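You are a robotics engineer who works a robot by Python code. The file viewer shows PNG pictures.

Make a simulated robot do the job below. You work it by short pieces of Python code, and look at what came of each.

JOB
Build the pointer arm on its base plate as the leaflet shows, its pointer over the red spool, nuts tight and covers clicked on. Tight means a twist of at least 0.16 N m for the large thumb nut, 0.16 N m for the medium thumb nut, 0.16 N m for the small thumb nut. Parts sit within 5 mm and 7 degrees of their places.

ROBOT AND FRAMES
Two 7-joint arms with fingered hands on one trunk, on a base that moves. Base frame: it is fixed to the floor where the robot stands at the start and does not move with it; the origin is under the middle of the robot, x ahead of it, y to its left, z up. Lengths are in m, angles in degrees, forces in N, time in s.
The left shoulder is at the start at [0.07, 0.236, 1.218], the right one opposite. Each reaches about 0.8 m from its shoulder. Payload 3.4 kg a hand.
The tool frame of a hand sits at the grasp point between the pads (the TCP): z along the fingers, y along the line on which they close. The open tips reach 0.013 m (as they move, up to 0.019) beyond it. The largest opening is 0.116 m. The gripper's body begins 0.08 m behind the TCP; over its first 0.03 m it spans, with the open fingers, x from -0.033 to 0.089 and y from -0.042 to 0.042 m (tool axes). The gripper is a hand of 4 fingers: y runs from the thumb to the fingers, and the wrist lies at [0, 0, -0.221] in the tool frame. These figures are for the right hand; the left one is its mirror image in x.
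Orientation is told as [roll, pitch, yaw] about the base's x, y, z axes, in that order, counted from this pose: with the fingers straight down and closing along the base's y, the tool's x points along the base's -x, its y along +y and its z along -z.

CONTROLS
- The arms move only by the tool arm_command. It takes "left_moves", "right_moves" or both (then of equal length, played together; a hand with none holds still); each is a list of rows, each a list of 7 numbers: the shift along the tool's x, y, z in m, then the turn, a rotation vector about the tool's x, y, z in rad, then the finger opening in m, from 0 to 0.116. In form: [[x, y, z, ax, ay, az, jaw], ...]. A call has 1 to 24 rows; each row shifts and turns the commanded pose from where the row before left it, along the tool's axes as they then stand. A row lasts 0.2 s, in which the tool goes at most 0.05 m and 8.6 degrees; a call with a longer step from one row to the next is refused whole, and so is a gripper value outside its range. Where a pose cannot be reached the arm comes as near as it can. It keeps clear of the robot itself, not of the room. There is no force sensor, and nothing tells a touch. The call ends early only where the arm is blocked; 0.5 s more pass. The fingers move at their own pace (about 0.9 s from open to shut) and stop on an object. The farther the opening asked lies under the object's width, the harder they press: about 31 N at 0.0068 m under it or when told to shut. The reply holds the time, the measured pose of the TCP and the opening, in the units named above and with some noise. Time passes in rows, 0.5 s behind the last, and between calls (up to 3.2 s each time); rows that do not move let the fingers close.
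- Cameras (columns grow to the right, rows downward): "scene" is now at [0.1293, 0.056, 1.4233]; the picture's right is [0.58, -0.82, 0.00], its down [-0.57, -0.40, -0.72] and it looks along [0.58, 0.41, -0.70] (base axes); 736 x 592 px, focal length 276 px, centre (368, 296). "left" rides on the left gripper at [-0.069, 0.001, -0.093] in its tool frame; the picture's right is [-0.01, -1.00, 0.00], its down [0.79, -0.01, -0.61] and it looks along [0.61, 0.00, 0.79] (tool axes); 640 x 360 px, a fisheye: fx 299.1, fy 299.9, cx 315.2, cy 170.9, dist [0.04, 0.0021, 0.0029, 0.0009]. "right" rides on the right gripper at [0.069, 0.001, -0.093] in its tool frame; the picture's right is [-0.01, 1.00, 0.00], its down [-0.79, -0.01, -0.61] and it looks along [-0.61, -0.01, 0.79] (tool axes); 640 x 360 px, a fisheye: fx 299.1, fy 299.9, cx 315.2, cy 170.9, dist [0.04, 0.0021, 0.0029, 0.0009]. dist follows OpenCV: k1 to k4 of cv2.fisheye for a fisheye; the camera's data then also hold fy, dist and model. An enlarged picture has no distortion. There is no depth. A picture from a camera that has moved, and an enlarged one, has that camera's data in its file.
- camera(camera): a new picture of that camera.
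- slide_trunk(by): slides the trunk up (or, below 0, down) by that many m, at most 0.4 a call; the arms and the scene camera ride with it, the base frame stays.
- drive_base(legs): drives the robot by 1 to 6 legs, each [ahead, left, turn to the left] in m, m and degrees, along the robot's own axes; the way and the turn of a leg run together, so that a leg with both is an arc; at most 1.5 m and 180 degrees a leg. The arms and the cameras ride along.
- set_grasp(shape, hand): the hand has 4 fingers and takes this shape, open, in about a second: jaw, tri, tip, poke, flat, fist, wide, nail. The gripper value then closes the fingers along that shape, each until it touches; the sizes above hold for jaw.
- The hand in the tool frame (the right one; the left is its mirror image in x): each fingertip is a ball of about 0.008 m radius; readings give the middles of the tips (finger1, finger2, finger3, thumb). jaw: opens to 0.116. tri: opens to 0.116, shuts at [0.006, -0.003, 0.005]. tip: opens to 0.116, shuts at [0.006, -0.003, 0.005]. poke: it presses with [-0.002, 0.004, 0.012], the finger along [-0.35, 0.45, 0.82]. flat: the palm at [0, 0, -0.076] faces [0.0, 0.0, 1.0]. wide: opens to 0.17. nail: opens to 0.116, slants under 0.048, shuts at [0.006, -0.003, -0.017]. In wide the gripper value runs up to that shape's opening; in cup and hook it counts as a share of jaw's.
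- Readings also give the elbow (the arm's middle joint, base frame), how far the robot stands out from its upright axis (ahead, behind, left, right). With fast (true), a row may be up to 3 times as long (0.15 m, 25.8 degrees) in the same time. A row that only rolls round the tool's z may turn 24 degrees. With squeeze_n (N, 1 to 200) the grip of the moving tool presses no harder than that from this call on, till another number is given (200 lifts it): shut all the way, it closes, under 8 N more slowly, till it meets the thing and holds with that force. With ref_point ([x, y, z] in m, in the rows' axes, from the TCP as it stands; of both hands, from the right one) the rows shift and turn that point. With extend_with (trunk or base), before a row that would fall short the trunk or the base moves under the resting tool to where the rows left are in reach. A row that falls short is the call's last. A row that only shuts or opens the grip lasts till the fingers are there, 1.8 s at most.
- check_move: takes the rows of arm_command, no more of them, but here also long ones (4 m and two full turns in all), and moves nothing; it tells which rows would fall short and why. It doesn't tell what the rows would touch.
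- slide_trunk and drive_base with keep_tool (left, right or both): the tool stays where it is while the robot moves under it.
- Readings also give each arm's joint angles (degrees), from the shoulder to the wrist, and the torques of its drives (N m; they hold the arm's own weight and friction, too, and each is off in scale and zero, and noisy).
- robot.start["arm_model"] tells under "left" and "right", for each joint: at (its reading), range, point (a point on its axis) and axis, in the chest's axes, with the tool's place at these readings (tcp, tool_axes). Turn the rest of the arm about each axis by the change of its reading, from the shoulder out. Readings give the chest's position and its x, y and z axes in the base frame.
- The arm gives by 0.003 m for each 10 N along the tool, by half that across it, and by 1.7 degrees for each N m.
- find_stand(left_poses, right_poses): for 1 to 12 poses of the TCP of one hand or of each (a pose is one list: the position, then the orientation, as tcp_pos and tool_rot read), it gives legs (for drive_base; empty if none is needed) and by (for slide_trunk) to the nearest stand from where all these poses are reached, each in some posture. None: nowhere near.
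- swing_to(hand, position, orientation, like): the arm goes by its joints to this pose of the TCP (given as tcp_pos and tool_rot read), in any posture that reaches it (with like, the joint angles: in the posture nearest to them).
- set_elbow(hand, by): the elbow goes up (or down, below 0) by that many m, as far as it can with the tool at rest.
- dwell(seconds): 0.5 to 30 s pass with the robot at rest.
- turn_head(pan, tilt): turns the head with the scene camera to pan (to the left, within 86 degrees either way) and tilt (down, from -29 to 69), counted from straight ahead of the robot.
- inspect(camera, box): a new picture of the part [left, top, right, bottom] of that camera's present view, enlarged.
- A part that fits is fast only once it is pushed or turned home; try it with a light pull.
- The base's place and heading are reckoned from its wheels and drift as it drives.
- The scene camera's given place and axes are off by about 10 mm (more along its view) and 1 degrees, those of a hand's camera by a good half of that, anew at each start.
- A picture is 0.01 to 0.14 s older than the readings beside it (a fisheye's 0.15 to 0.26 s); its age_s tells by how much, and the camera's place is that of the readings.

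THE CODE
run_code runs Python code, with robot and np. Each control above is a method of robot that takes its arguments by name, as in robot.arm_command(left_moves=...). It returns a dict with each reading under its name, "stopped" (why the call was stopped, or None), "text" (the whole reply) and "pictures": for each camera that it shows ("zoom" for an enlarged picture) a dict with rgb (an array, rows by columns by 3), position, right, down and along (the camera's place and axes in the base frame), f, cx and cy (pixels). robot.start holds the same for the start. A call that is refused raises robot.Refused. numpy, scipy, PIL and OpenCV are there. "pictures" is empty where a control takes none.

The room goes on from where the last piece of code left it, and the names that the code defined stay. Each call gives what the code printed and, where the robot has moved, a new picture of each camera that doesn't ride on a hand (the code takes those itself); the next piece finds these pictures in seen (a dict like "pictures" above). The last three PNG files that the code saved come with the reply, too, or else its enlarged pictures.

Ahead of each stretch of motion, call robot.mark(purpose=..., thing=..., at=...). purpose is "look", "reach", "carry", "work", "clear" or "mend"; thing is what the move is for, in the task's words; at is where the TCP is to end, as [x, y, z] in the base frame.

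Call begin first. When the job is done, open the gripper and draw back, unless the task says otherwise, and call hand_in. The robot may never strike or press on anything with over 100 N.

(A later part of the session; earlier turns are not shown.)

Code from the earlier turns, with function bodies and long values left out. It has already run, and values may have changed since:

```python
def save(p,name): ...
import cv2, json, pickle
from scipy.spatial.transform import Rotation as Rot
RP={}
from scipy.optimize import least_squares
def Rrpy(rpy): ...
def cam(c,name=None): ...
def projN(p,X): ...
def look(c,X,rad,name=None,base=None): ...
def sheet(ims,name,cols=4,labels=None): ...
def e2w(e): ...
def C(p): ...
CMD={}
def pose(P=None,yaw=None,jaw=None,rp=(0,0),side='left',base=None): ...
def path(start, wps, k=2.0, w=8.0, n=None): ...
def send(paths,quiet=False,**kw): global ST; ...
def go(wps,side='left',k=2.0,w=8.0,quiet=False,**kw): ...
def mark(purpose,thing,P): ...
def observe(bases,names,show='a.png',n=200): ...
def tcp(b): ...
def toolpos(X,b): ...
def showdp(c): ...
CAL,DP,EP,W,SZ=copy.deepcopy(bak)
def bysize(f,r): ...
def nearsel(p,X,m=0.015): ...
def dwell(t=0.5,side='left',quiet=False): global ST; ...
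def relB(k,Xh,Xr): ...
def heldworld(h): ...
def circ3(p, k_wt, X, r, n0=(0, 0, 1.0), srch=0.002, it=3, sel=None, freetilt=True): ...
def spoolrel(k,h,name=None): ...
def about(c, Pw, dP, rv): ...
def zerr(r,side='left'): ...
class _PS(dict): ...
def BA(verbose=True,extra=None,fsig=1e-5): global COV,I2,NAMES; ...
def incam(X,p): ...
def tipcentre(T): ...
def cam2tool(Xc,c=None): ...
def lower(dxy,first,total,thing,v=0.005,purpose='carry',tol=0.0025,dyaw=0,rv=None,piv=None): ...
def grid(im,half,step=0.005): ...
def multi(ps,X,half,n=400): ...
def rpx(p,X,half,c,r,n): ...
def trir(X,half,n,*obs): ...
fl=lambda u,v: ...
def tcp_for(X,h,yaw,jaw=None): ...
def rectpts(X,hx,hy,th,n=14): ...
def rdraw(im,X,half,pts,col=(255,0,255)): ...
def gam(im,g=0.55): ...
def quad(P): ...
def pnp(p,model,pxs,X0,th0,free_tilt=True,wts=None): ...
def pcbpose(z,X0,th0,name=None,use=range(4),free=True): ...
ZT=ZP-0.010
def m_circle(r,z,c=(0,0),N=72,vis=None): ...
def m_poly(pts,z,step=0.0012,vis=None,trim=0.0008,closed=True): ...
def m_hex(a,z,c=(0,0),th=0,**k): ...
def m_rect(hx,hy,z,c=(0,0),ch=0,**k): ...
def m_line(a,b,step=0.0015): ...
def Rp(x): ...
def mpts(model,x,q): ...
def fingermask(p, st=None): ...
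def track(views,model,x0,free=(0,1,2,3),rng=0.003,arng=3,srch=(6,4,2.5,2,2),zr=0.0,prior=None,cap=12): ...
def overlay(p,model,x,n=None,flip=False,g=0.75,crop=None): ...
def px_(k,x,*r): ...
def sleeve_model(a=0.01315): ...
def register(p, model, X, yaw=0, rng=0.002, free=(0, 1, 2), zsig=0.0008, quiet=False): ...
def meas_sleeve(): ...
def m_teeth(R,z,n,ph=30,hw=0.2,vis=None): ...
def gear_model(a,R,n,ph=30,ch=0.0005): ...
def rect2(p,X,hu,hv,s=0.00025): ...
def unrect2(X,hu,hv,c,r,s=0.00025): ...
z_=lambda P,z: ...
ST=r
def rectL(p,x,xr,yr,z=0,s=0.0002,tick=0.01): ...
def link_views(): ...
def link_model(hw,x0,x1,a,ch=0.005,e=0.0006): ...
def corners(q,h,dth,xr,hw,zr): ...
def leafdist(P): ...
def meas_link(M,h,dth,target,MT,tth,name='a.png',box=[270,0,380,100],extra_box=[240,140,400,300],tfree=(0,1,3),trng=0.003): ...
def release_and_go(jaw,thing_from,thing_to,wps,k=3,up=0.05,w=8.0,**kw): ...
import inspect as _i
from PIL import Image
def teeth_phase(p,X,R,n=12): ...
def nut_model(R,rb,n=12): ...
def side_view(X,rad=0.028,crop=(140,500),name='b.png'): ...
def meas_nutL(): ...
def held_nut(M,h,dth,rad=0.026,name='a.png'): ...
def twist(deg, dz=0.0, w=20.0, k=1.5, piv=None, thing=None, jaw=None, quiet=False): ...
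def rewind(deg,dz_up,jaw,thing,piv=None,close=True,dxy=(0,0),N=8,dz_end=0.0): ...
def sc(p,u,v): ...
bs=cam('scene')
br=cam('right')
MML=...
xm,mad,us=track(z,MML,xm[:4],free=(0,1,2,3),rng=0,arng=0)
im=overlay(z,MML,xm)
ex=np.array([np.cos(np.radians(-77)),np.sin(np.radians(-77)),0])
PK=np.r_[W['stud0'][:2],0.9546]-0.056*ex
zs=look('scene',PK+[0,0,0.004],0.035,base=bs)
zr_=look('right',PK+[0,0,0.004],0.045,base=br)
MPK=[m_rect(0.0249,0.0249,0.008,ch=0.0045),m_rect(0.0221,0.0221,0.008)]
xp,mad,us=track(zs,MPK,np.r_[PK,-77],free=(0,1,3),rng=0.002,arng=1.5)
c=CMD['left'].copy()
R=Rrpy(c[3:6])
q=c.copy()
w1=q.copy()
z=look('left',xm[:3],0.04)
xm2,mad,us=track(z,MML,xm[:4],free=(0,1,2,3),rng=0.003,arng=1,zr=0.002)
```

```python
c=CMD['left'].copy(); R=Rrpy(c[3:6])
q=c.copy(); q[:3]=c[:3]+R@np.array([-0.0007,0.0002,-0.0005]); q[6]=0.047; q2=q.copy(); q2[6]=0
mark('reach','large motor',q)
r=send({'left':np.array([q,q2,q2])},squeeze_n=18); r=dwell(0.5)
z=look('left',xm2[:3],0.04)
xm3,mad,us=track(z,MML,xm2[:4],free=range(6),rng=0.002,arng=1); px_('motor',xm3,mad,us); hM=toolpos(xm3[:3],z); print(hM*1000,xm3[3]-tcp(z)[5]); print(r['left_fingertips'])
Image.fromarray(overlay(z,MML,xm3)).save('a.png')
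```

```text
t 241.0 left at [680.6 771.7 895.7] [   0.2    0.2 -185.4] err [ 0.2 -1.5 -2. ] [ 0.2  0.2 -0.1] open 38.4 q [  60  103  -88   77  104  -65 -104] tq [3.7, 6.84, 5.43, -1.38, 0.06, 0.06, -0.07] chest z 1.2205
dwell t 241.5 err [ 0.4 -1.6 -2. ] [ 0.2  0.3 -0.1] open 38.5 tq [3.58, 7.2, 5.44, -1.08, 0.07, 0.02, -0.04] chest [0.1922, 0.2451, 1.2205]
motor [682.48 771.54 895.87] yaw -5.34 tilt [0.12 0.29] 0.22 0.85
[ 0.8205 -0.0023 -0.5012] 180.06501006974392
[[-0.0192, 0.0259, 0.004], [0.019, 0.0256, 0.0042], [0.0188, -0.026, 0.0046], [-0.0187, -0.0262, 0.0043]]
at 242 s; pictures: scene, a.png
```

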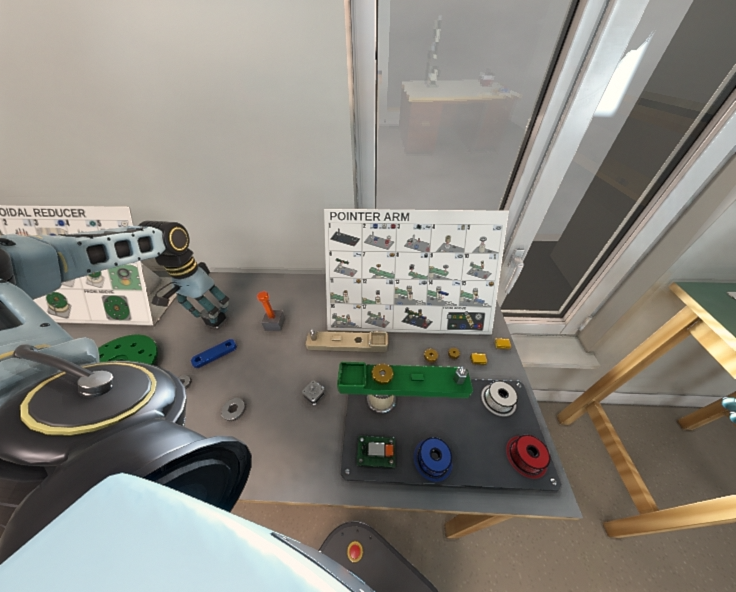

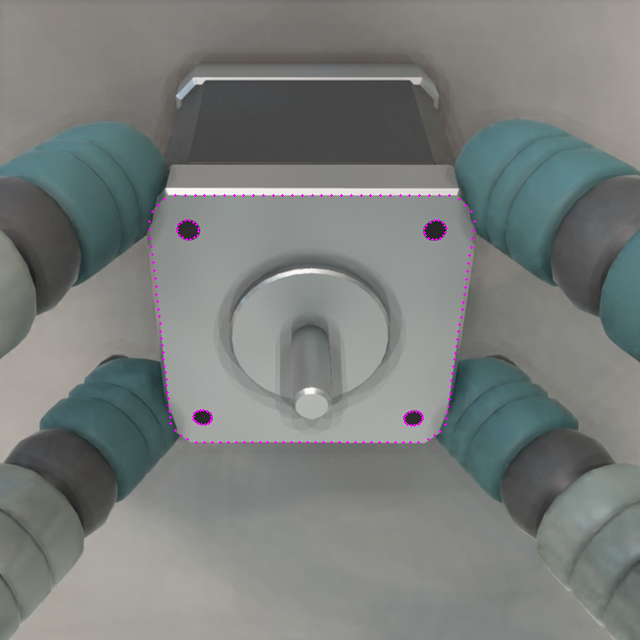

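```python
W['pkL']=np.array([0.5730,0.3482,0.9546]); THG=-76.7
c=CMD['left'].copy()
qh=tcp_for(W['pkL']+[0,0,0.044+0.014],hM,THG-90,0.0)
w0=c.copy(); w0[2]+=0.012
w1=pose([0.672,0.755,0.985],-183); w2=pose([0.635,0.62,1.035],-177); w3=pose(qh[:3]+[0.006,0.025,0.02],THG-90.5)
pth=path(c,[(w0,0.012),(w1,0.04),(w2,0.046),(w3,0.046),(qh,0.02)],3); print(len(pth)); print(np.round(pth[:,:3]*1000))
mark('carry','large motor',qh)
r=send({'left':pth}); r=dwell(0.5)
def meas_motor(M,h,dth,PK,MP,th,H):
    m=tcp(cam('left')); Xh=m[:3]+Rrpy(m[3:6])@h; z=look('left',Xh-[0,0,0.02],0.05)
    x,mad,us=track(z,M,np.r_[Xh,m[5]+dth],free=range(6),rng=0.001,arng=1); px_('held',x,mad,us); print('in tool',toolpos(x[:3],z)*1000,x[3]-m[5])
    return x,z
x,z=meas_motor(MML,hM,180,W['pkL'],MPK,THG,0.044); save(z,'a.png')
zs=look('scene',W['pkL']+[0,0,0.015],0.04,'c.png'); zr_=side_view(W['pkL']+[0,0,0.015],0.04,(100,540))
```

```text
17
[[ 680.  773.  900.]
 [ 680.  772.  909.]
 [ 678.  767.  931.]
 [ 673.  756.  960.]
 [ 666.  733.  986.]
 [ 657.  699. 1006.]
 [ 646.  659. 1020.]
 [ 635.  619. 1029.]
 [ 625.  577. 1034.]
 [ 615.  535. 1034.]
 [ 606.  492. 1033.]
 [ 596.  449. 1033.]
 [ 587.  409. 1031.]
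 [ 579.  378. 1026.]
 [ 575.  358. 1020.]
 [ 573.  351. 1014.]
 [ 572.  348. 1012.]]
t 245.4 left at [ 572.7  347.7 1013.3] [   0.1    0.4 -166.8] err [ 0.5 -0.3  1.2] [ 0.1  0.4 -0.1] open 30.9 q [ 62  74 -58 141  89 -99   9] tq [6.5, 2.38, 4.39, 0.15, 0.02, 0.11, -0.04] chest z 1.221
dwell t 245.9 err [ 0.6 -0.5  1. ] [ 0.1  0.3 -0.2] open 30.9 tq [6.95, 3.08, 4.71, 0.61, 0.07, 0.24, -0.06] chest [0.1923, 0.2429, 1.2209]
held [ 574.33  346.85 1011.66] yaw 10.54 tilt [-5.06 -5.02] 0.4 0.21
in tool [ 0.1981 -0.5635 -0.4759] 177.41610782634714
at 246 s; pictures: scene, a.png, c.png, b.png
```

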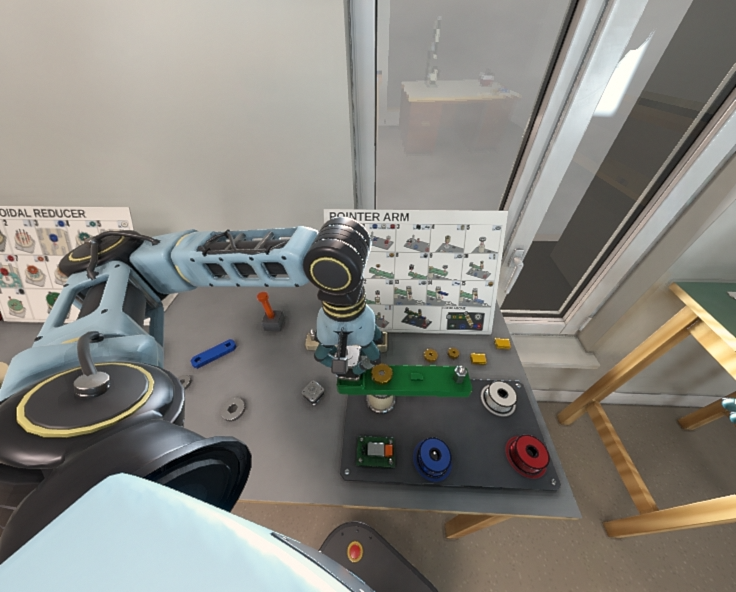

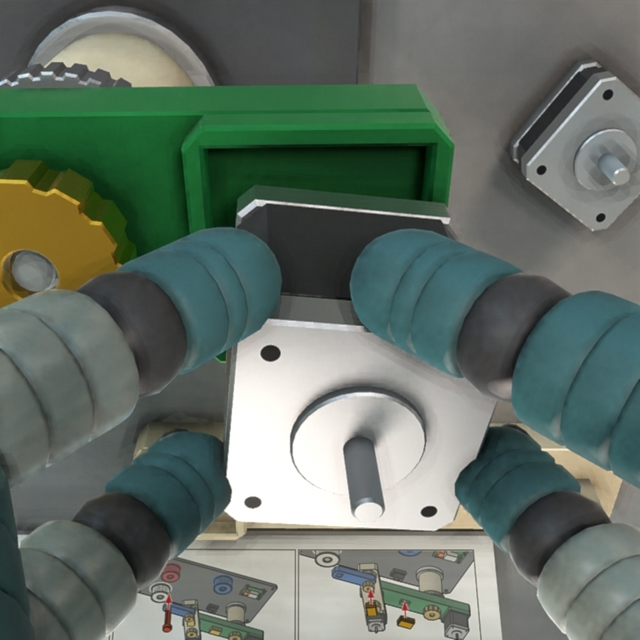

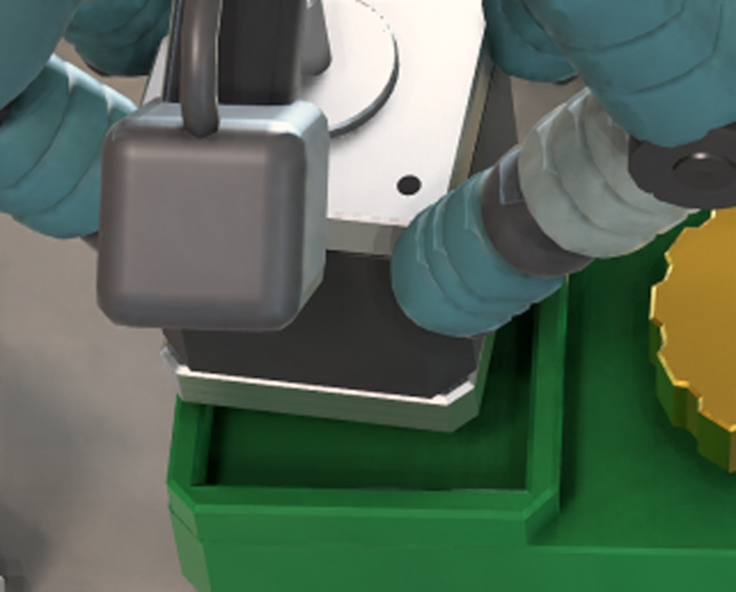

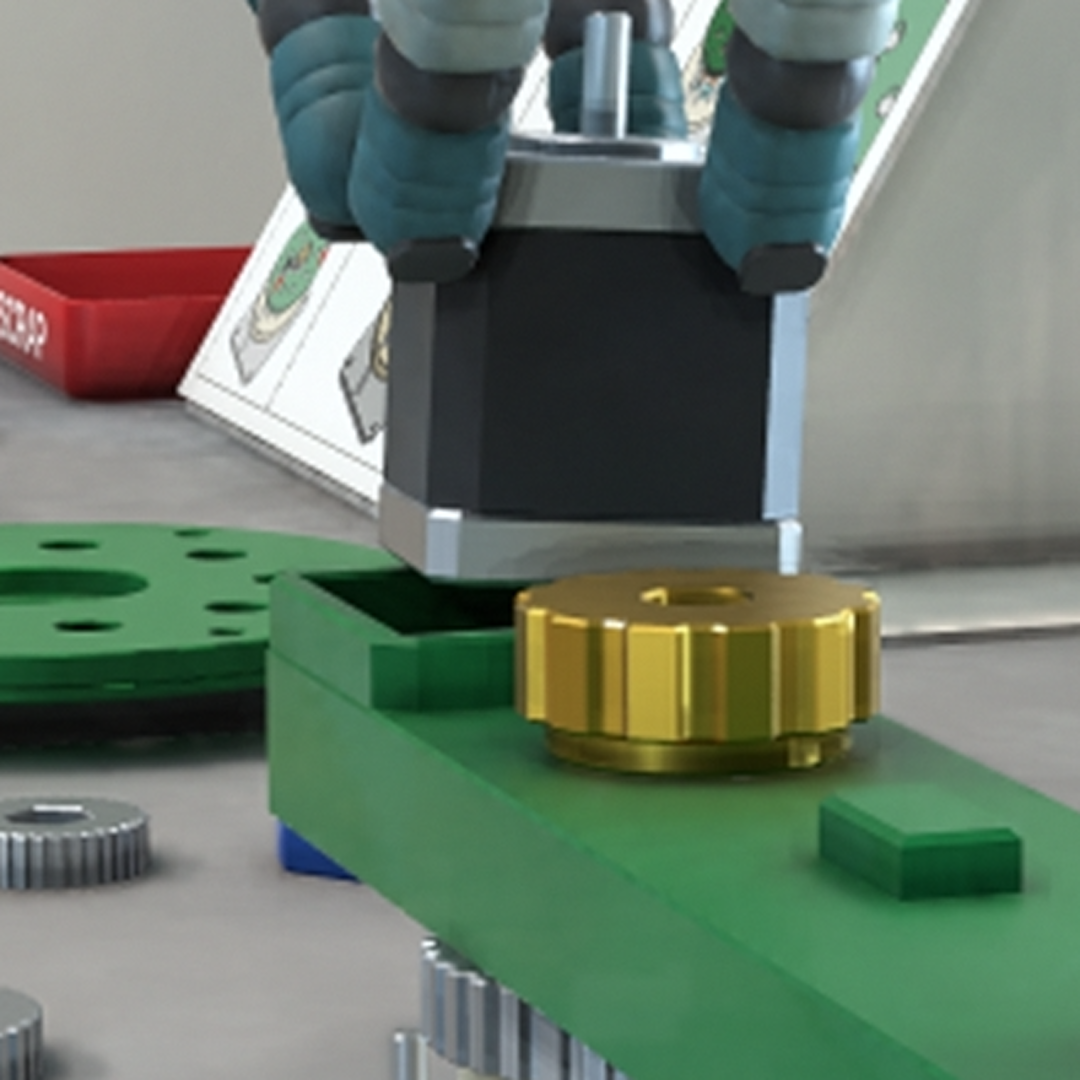

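```python
m=tcp(z); q=C(z)
# holes in the motor frame (yaw = tool yaw+180: x away from camera, y to the picture's right)
pm=np.array([[-0.0155,-0.0155,0],[0.0155,-0.0155,0],[0.0155,0.0155,0],[0,0,0.017]]); px=np.array([[270,353],[253,502],[429,511],[369,511]])
def rs(v): y=np.r_[v[:3]/1000,v[3:]]; return np.r_[((projN(q,pm@Rp(y).T+y[:3])-px)*np.array([1,1,1,0.2])[:,None]).ravel(),v[4:]*0.1]
so=least_squares(rs,np.r_[(m[:3]+Rrpy(m[3:6])@[0.009,0,0])*1000,m[5]+180,0,0]); x0=np.r_[so.x[:3]/1000,so.x[3:]]; px_('pnp',x0); print(so.fun)
MML2=MML+[m_line([-0.021,-0.017,-0.037],[-0.021,0.017,-0.037]),m_line([-0.021,-0.017,-0.007],[-0.021,0.017,-0.007])][:0]
x,mad,us=track(z,MML,x0,free=range(6),rng=0,arng=0); px_('held',x,mad,us); hM=toolpos(x[:3],z); dM=x[3]-m[5]; print(hM*1000,dM)
MBOT=[m_rect(0.021,0.021,-0.0440,ch=0.003),m_rect(0.021,0.021,-0.0378,ch=0.003)]
MPK=[m_rect(0.0249,0.0249,0.008,ch=0.0045),m_rect(0.0215,0.0215,0.0074),m_rect(0.0222,0.0222,0.008)]
MPKn=[m_line([-0.021,-0.0215,0.0074],[0.021,-0.0215,0.0074]),m_line([-0.02,-0.0249,0.008],[0.02,-0.0249,0.008]),m_line([-0.0215,-0.021,0.0074],[-0.0215,-0.008,0.0074]),m_line([0.0215,-0.021,0.0074],[0.0215,-0.008,0.0074]),m_line([-0.0255,-0.02,0.0074],[-0.0255,-0.008,0.0074]),m_line([0.0255,-0.02,0.0074],[0.0255,-0.005,0.0074]),m_line([-0.02,-0.0255,-0.0195],[0.06,-0.0255,-0.0195])]
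xp,mad,us=track(z,MPKn,np.r_[W['pkL'],THG],free=(0,1,2,3),rng=0.003,arng=1,prior=[0.003,0.003,0.0007,2,1,1]); px_('pocket',xp,mad,us)
im=overlay(dict(z,rgb=overlay(z,MML+MBOT,x,g=1)),MPKn,xp); Image.fromarray(cv2.resize(im,(1100,1100),interpolation=cv2.INTER_CUBIC)).save('a.png')
print(ST['left_fingertips'])
```

```text
pnp [ 581.15  354.38 1010.38] yaw 6.50 tilt [-3.25  2.64]
[-0.0595 -0.2378  0.3213  0.1188 -0.2357 -0.0411 -0.0899  0.8451 -0.3252  0.2645]
held [ 580.5   354.13 1011.38] yaw 6.10 tilt [-3.68  3.16] 0.17 0.69
[ 7.867  -6.2511 -0.1705] 172.97841827485462
pocket [572.25 346.47 953.87] yaw -76.29 tilt [0. 0.] 0.31 0.92
[[-0.0186, 0.0131, 0.0009], [0.0195, 0.0204, 0.0027], [0.0191, -0.0318, 0.0046], [-0.0184, -0.011, 0.0006]]
at 246 s; pictures: a.png
```

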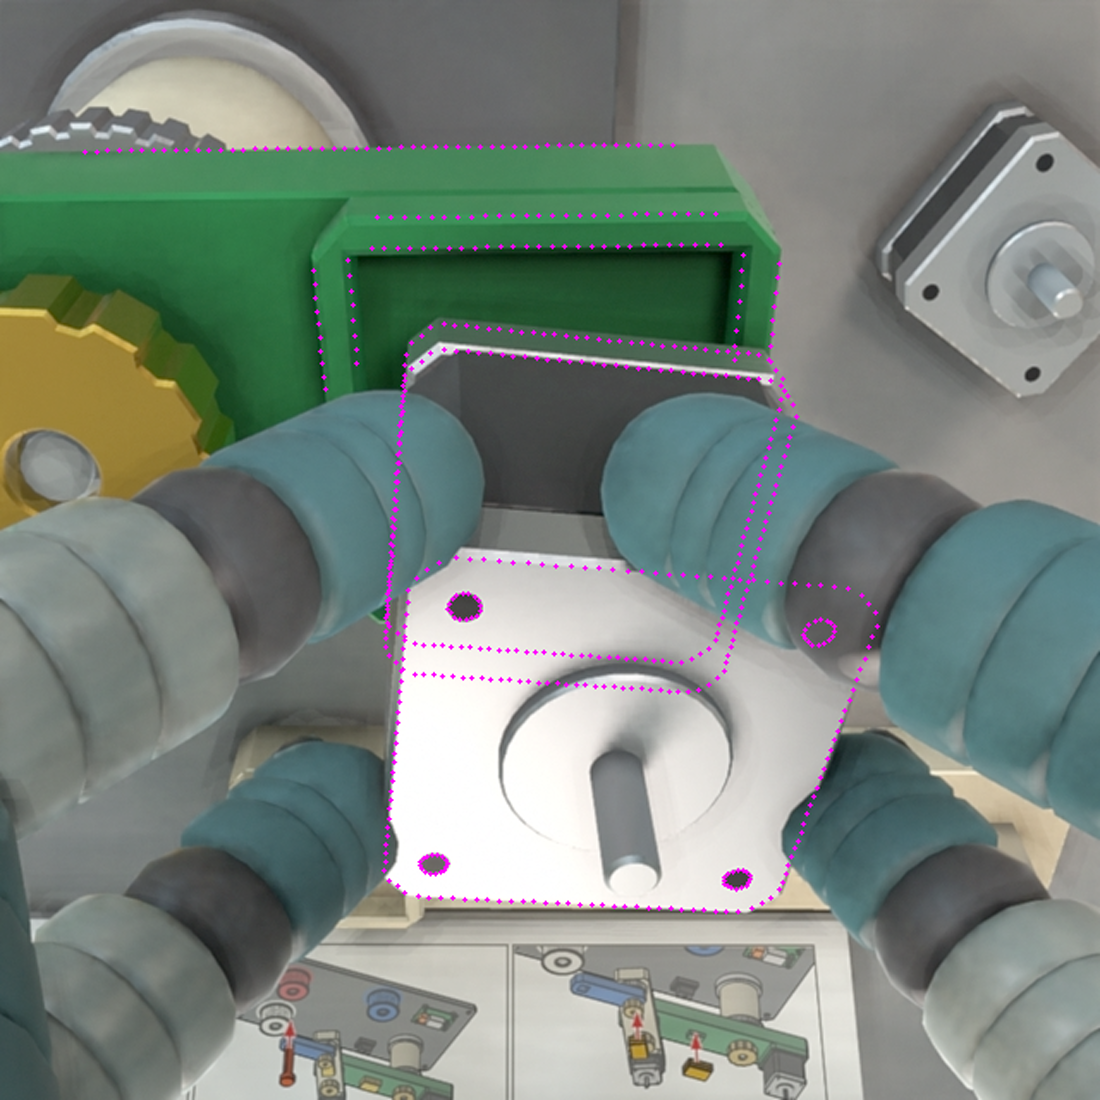

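```python
def align_to(x,H,Pt,yaw_t,gain=1.0,grot=1.0):
    Rm=Rp(x); Rd=Rot.from_euler('z',yaw_t,degrees=True).as_matrix(); rv=np.degrees(Rot.from_matrix(Rd@Rm.T).as_rotvec())
    Pb=x[:3]+Rm@np.array([0,0,-H]); d=np.array(Pt)-Pb; print('bottom',np.round(Pb*1000,1),'d',np.round(d*1000,2),'rv',np.round(rv,2))
    d[:2]*=gain; return Pb,d,rv*grot
Pb,d,rv=align_to(x,0.044,xp[:3]+[0,0,0.0125],13.55)
c=CMD['left'].copy(); off=c[:3]-tcp(z)[:3]
q=about(c,Pb+off,d,rv); print(q)
mark('carry','large motor',q)
r=go([(q,0.006)],k=2,w=4); r=dwell(0.5)
def meas_motor(M,h,Rrel,PK,MP,th,H,rad=0.05):
    m=tcp(cam('left')); Rt=Rrpy(m[3:6]); Xh=m[:3]+Rt@h; z=look('left',Xh-[0,0,0.02],rad)
    f=lambda v:(Rp(np.r_[0,0,0,v])-Rt@Rrel).ravel(); v=least_squares(f,[m[5]+180,0,0]).x
    x,mad,us=track(z,M,np.r_[Xh,v],free=range(6),rng=0.0015,arng=1.5); px_('held',x,mad,us); print('in tool',toolpos(x[:3],z)*1000,x[3]-m[5])
    xp,mad,us=track(z,MP,np.r_[PK,th],free=(0,1,2,3),rng=0.003,arng=1,prior=[0.003,0.003,0.0007,2,1,1]); px_('pocket',xp,mad,us)
    return x,xp,z
Rrel=Rrpy(tcp(z)[3:6]).T@Rp(x)
x,xp,z=meas_motor(MML,hM,Rrel,W['pkL'],MPKn,THG,0.044)
im=overlay(dict(z,rgb=overlay(z,MML+MBOT,x,g=1)),MPKn,xp); Image.fromarray(cv2.resize(im,(1100,1100),interpolation=cv2.INTER_CUBIC)).save('a.png')
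Pb,d,rv=align_to(x,0.044,xp[:3]+[0,0,0.008],xp[3]+90)
zs=look('scene',W['pkL']+[0,0,0.015],0.04,'c.png'); zr_=side_view(W['pkL']+[0,0,0.015],0.04,(100,540))
```

```text
bottom [578.1 351.3 967.5] d [-5.83 -4.84 -1.17] rv [ 3.88 -2.92  7.34]
[   0.565     0.3397    1.0102   -2.8578    3.9175 -159.4519    0.    ]
t 248.1 left at [ 564.6  338.7 1012.1] [  -2.5    4.  -159.4] err [-0.4 -0.9  1.9] [0.36 0.08 0.05] open 30.9 q [  63   68  -60  142   85 -105   22] tq [7.54, 2.95, 4.59, 0.43, -0.17, -0.11, -0.08] chest z 1.2209
dwell t 248.6 err [ 0.7 -0.6  0.6] [0.36 0.08 0.05] open 30.9 tq [7.96, 2.62, 5.05, 0.36, -0.09, -0.18, -0.04] chest [0.1926, 0.2426, 1.2209]
held [ 571.09  347.06 1011.7 ] yaw 13.73 tilt [-1.41  0.4 ] 0.18 0.73
in tool [ 7.8871 -6.2697  0.0466] 173.0899122542374
pocket [571.59 346.83 955.39] yaw -76.04 tilt [0. 0.] 0.19 0.77
bottom [570.8 346.  967.7] d [ 0.81  0.86 -4.33] rv [ 1.41 -0.39  0.23]
at 249 s; pictures: scene, a.png, c.png, b.png
```

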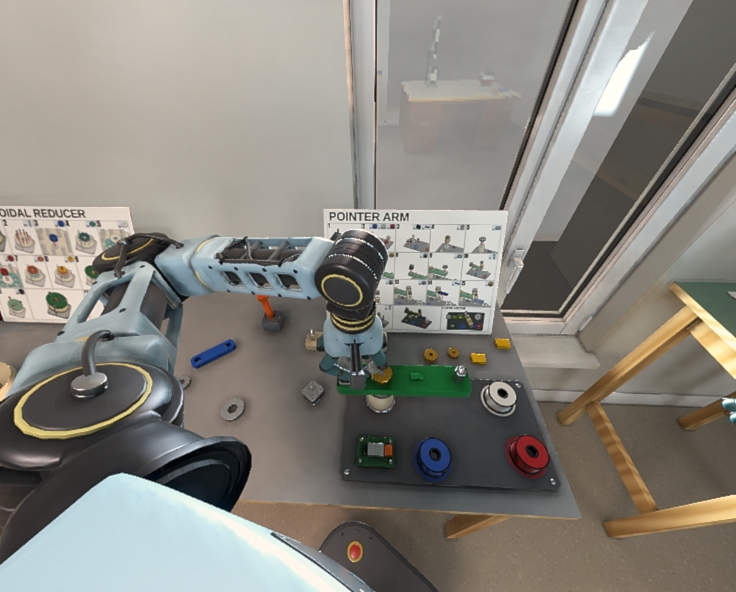

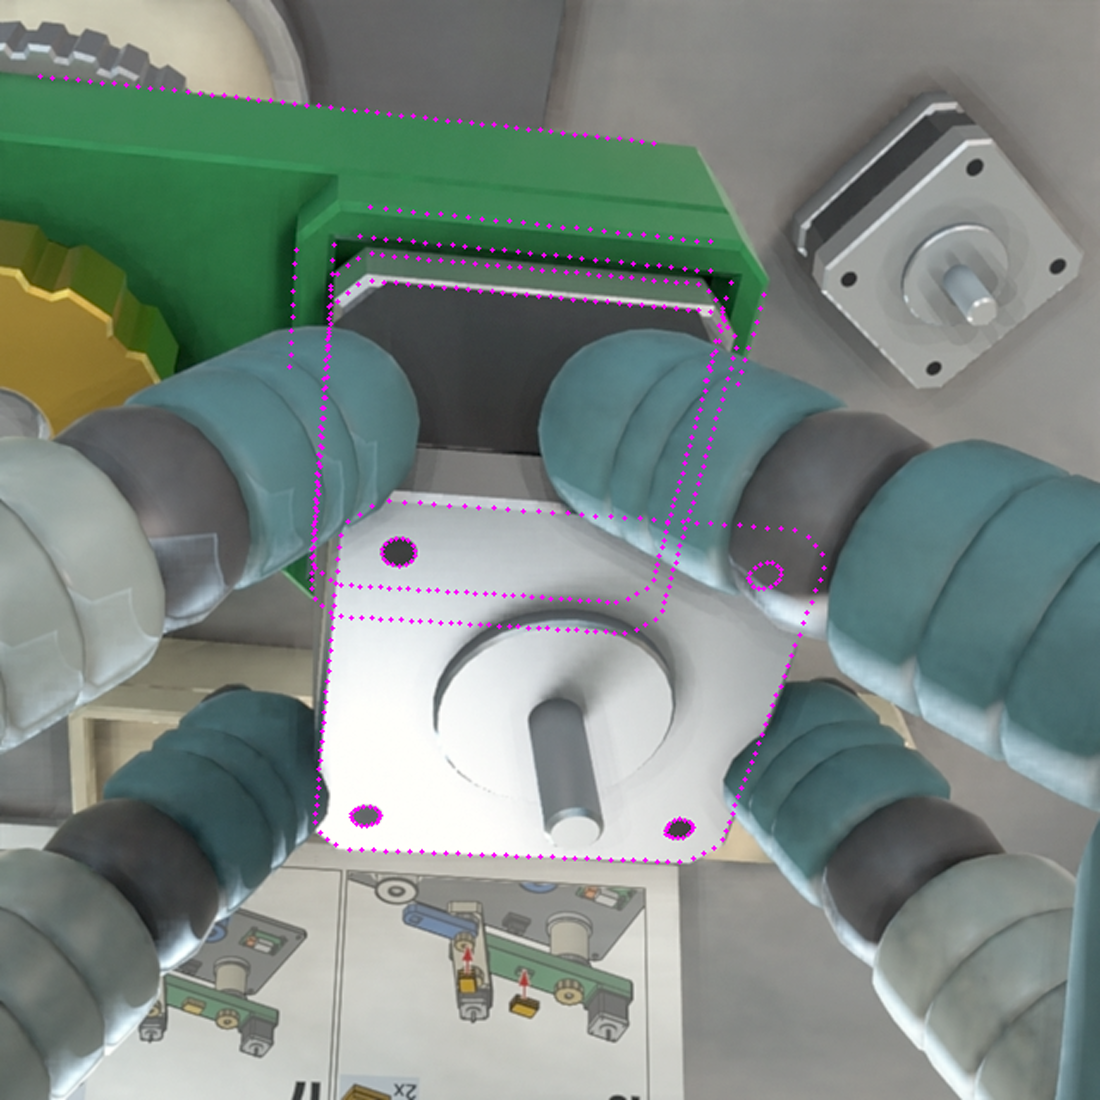

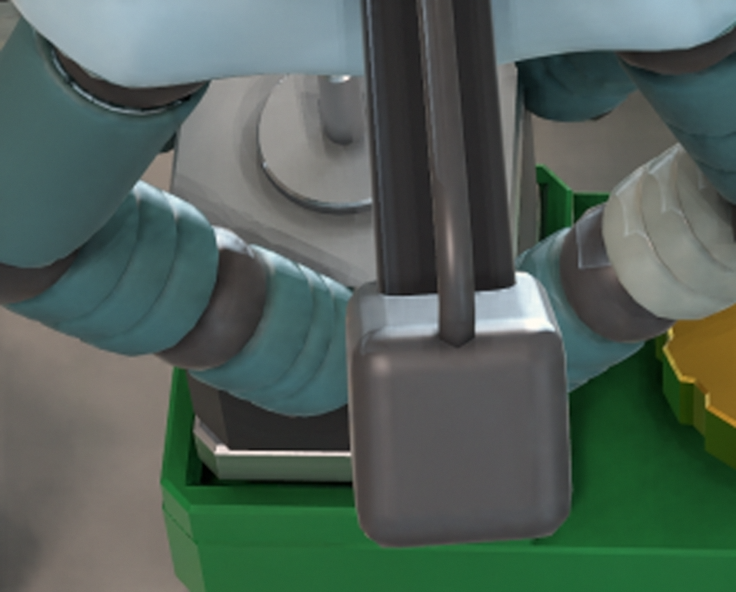

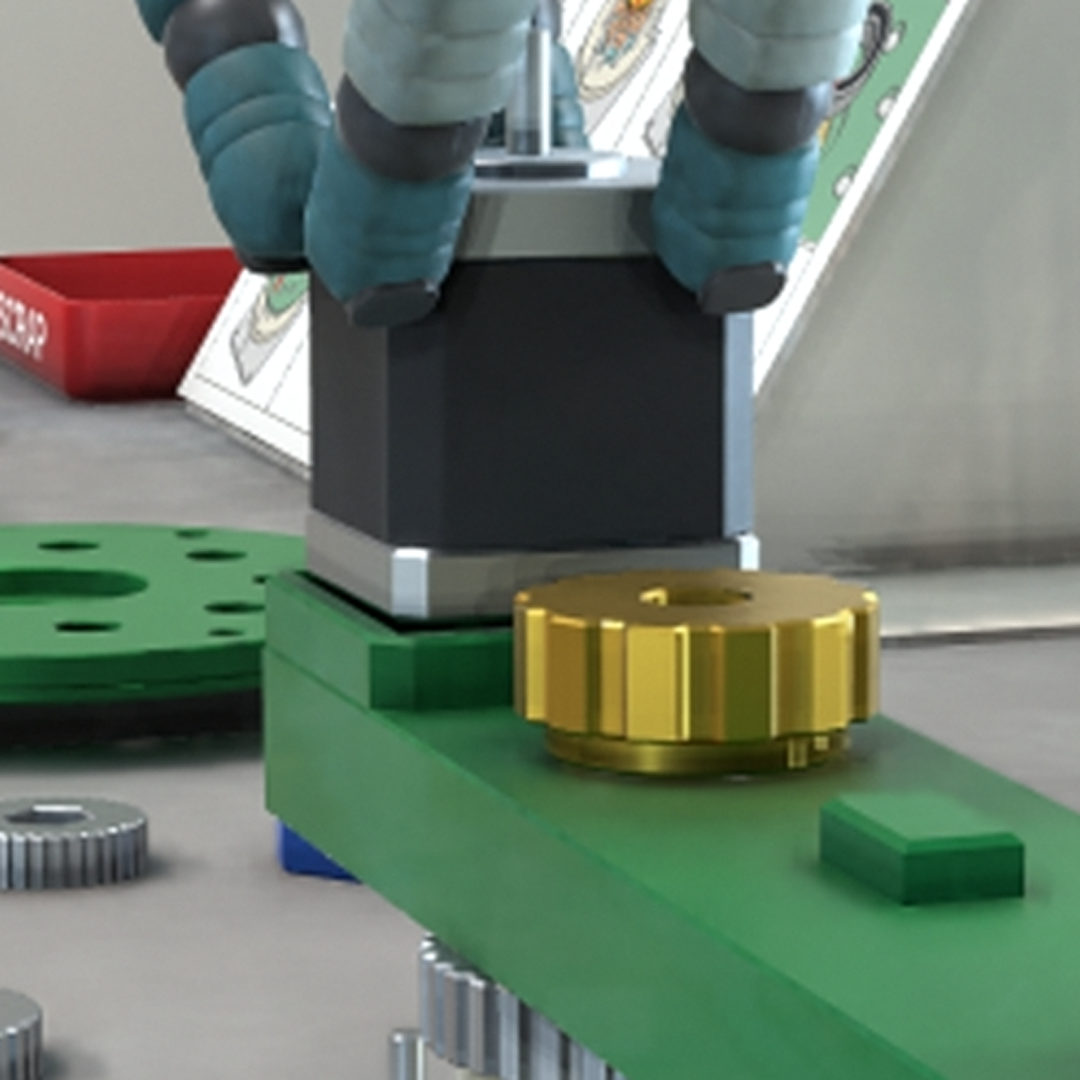

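```python
def vline(x,y,z0,z1): return m_line([x,y,z0],[x,y,z1])
# motor frame: x away from the robot (13.7 deg), y to the left; the right camera sees the faces y=-21 and x=-21
for H in (0.047,):
    MS=[vline(-0.021,-0.018,-H+0.0008,-H+0.0066),vline(-0.018,-0.021,-H+0.0008,-H+0.0066),vline(-0.021,0.018,-H+0.0008,-H+0.0066),vline(0.018,-0.021,-H+0.004,-H+0.0066),vline(0.021,-0.018,-H+0.004,-H+0.0066),
        m_line([-0.017,-0.021,-H+0.0005],[-0.008,-0.021,-H+0.0005]),m_line([-0.021,-0.017,-H+0.0005],[-0.021,0.017,-H+0.0005]),m_line([-0.012,-0.021,-0.007],[0.008,-0.021,-0.007]),
        vline(-0.0025*0.98,0.0025*0.2,0.004,0.014),vline(0.0025*0.98,-0.0025*0.2,0.004,0.014)]
    xr,mad,us=track(zr_,MS,x,free=(0,2,5),rng=0.003,arng=0,zr=0.002,prior=[0.003,0.003,0.003,1,1,2]); px_('motor side',xr,mad,us)
# pocket frame: x along the link (-76), y away from the robot
PS_=[vline(-0.0205,-0.0255,-0.019,0.007),vline(0.0205,-0.0255,0.0005,0.007),vline(0.0255,-0.0205,0.0005,0.007),m_line([-0.02,-0.0255,0],[0.02,-0.0255,0]),m_line([0.0255,-0.02,0],[0.0255,-0.01,0]),m_line([-0.02,-0.0222,0.008],[0.02,-0.0222,0.008]),m_line([-0.02,-0.0255,-0.0195],[0.07,-0.0255,-0.0195])]
xq,mad,us=track(zr_,PS_,np.r_[W['pkL'],-76.4],free=(0,2),rng=0.002,arng=0,zr=0.002); px_('pocket side',xq,mad,us)
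im=overlay(dict(zr_,rgb=overlay(zr_,MS,xr,g=1)),PS_,xq,flip=True); Image.fromarray(cv2.resize(im[100:480,170:470],(1050,1330),interpolation=cv2.INTER_CUBIC)).save('a.png')
v=xq[:3]-C(zr_)['position']; v[2]=0; v/=np.linalg.norm(v); rt=np.array([v[1],-v[0],0]); Pb=xr[:3]+Rp(xr)@[0,0,-0.047]
print('motor bottom is right of pocket by',(Pb-xq[:3])@rt*1000,'dir',rt,'height over rim',(Pb[2]-xq[2]-0.008)*1000, 'depth diff',(Pb-xq[:3])@v*1000)
```

```text
motor side [ 570.85  338.29 1012.09] yaw 13.73 tilt [-1.41  0.18] 0.3 0.83
pocket side [570.76 342.07 955.6 ] yaw -76.40 tilt [0. 0.] 0.51 0.65
motor bottom is right of pocket by 0.24027070932709943 dir [ 0.9982 -0.0601  0.    ] height over rim 1.5098663270641868 depth diff -4.931536663678719
at 249 s; pictures: a.png
```

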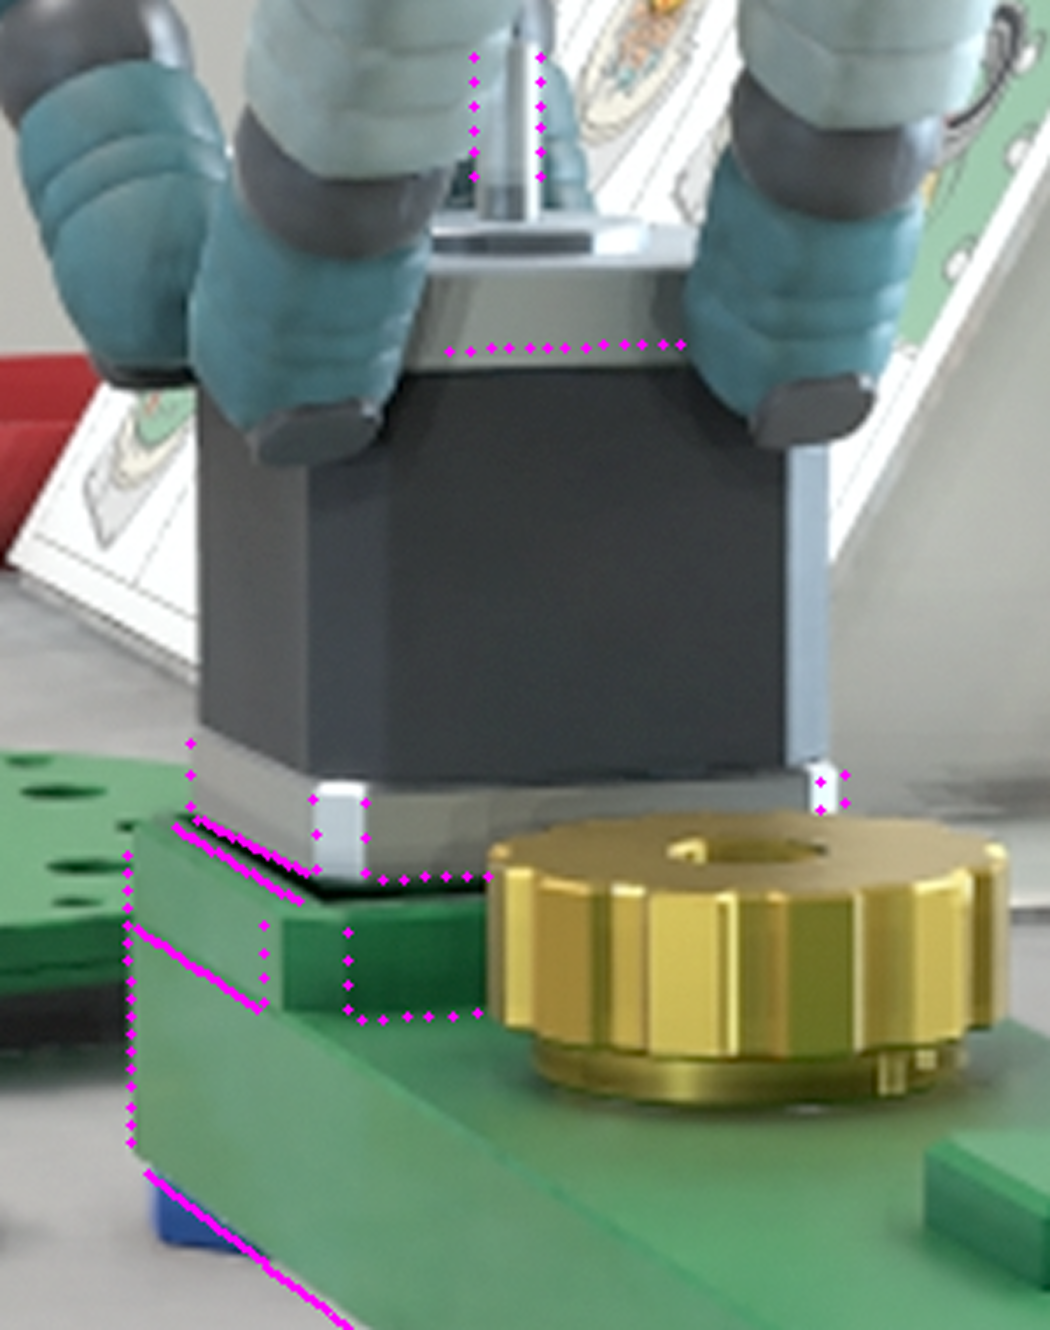

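```python
c=CMD['left'].copy(); off=c[:3]-tcp(z)[:3]; Pb=x[:3]+Rp(x)@[0,0,-0.047]
ok=lower(np.array([0.0005,0.0007]),0.005,0.005,'large motor',v=0.0025,rv=[1.2,-0.3,0],piv=Pb+off)
r=dwell(0.5)
Rrel=Rrpy(tcp(z)[3:6]).T@Rp(x); hM=toolpos(x[:3],z)
x,xp,z=meas_motor(MML,hM,Rrel,W['pkL'],MPKn,THG,0.047); save(z,'a.png')
Pb,d,rv=align_to(x,0.047,xp[:3]+[0,0,0.008],xp[3]+90)
zr_=side_view(W['pkL']+[0,0,0.015],0.04,(100,540))
```

```text
t 249.6 left at [ 564.9  338.3 1007.5] [  -3.9    4.7 -159.6] err [-0.4 -1.1  2.5] [-0.02  0.08 -0.07] open 30.9 q [  63   66  -61  142   84 -106   23] tq [7.29, 2.96, 4.49, 0.65, -0.06, -0.27, -0.07] chest z 1.2209
dwell t 250.1 err [-0.4 -1.2  2. ] [-0.02 -0.02 -0.07] open 30.7 tq [8.21, 2.26, 4.93, 0.79, -0.06, -0.27, -0.09] chest [0.1927, 0.2426, 1.2209]
held [ 570.64  346.98 1006.41] yaw 13.69 tilt [0.22 0.33] 0.18 0.73
in tool [ 7.9922 -6.2558  0.1439] 173.18520219081924
pocket [570.8  347.12 955.75] yaw -76.13 tilt [0. 0.] 0.2 0.74
bottom [570.4 347.2 959.4] d [ 0.44 -0.04  4.34] rv [-0.22 -0.33  0.18]
at 250 s; pictures: scene, a.png, b.png
```

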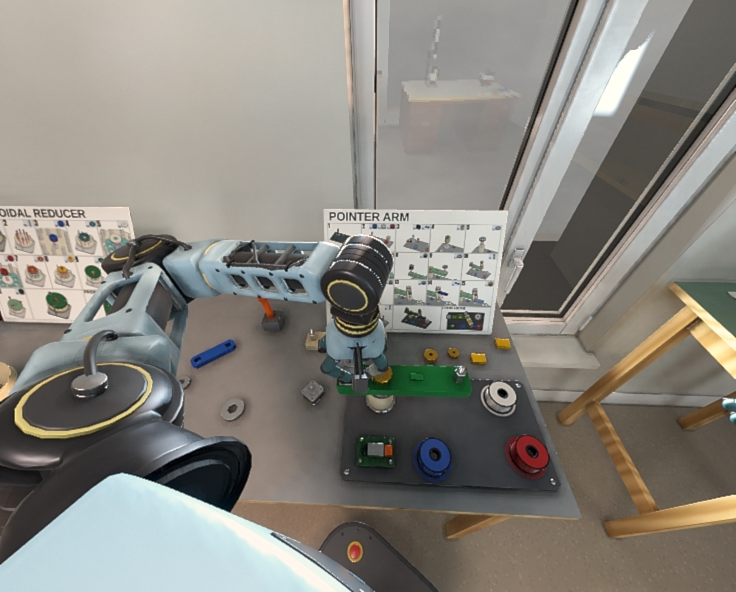

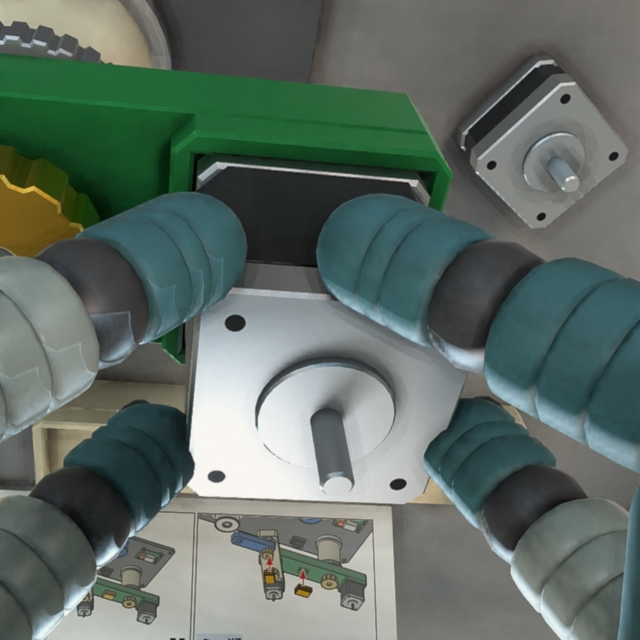

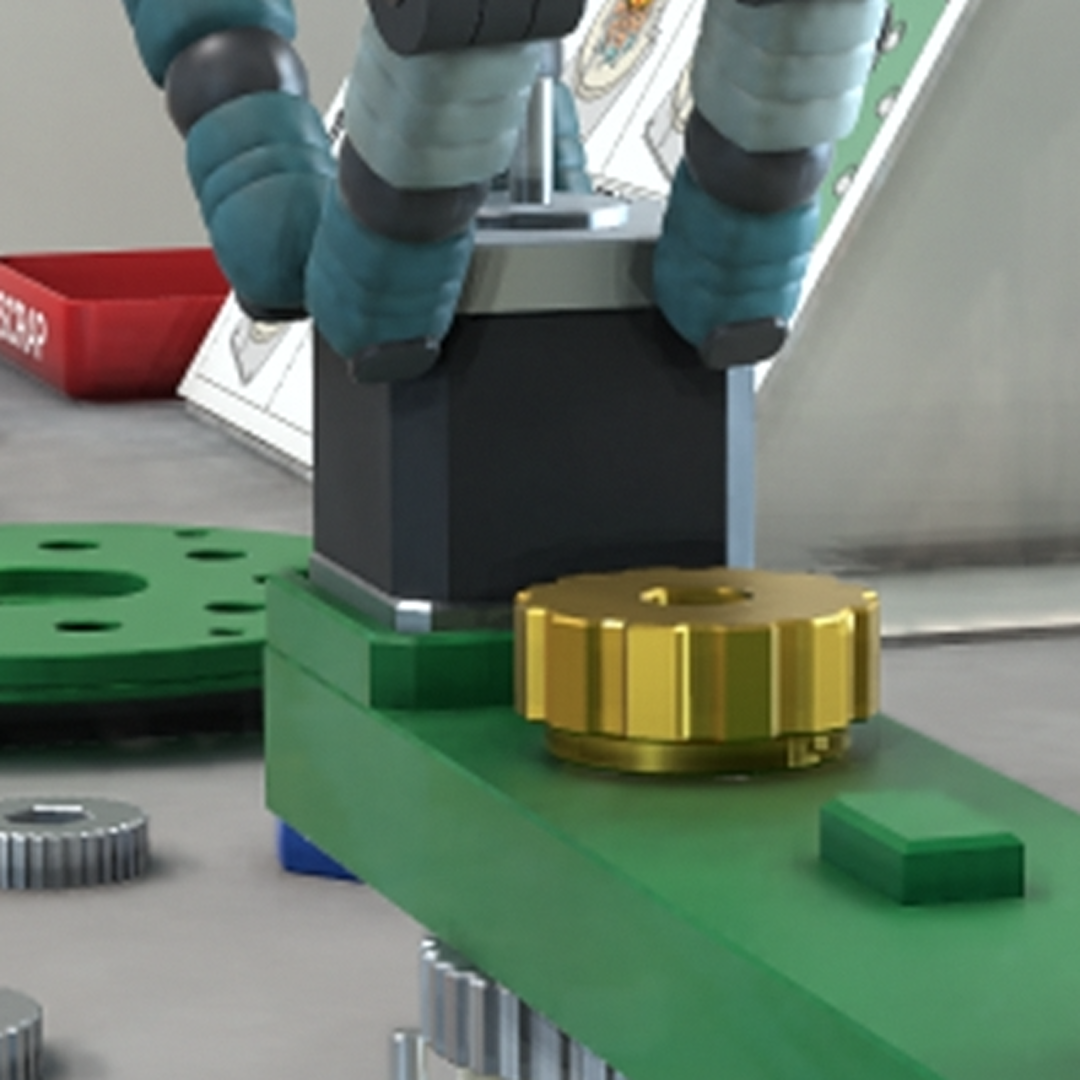

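```python
ok=lower(np.array([0.0001,0.0]),0.0052,0.0052,'large motor',v=0.003)
r=dwell(0.5)
Rrel=Rrpy(tcp(z)[3:6]).T@Rp(x); hM=toolpos(x[:3],z)
x,xp,z=meas_motor(MML,hM,Rrel,W['pkL'],MPKn,THG,0.047)
Pb,d,rv=align_to(x,0.047,xp[:3]+[0,0,0.008],xp[3]+90)
zr_=side_view(W['pkL']+[0,0,0.015],0.04,(100,540))
bs=cam('scene'); zg=look('scene',np.r_[RP['gearM'][:2],ZT+0.01],0.028,base=bs)
GS=np.array([0.6168,0.1567,0.9546]); zst=look('scene',GS+[0,0,0.02],0.03,base=bs)
sheet([gam(zg['rgb'],0.8),gam(zst['rgb'],0.8)],'a.png',2)
```

```text
t 251.2 left at [ 565.6  337.9 1002. ] [  -3.8    4.6 -159.5] err [ 0.2 -1.5  2.2] [ 0.08 -0.02  0.03] open 30.7 q [  62   66  -61  142   82 -106   23] tq [6.0, 2.79, 3.56, 0.65, 0.13, 0.04, -0.07] chest z 1.221
dwell t 251.7 err [ 0.2 -1.6  2. ] [ 0.08 -0.02  0.03] open 31.3 tq [6.41, 2.09, 3.55, 0.91, 0.26, -0.02, -0.11] chest [0.1922, 0.2425, 1.221]
held [ 570.57  346.86 1003.12] yaw 13.67 tilt [-0.37 -0.23] 0.27 0.72
in tool [ 8.1413 -6.5733 -0.3449] 173.1803373114334
pocket [569.21 346.23 960.5 ] yaw -75.91 tilt [0. 0.] 0.25 0.77
bottom [570.8 346.6 956.1] d [-1.56 -0.32 12.39] rv [0.37 0.24 0.42]
at 252 s; pictures: scene, b.png, a.png
```

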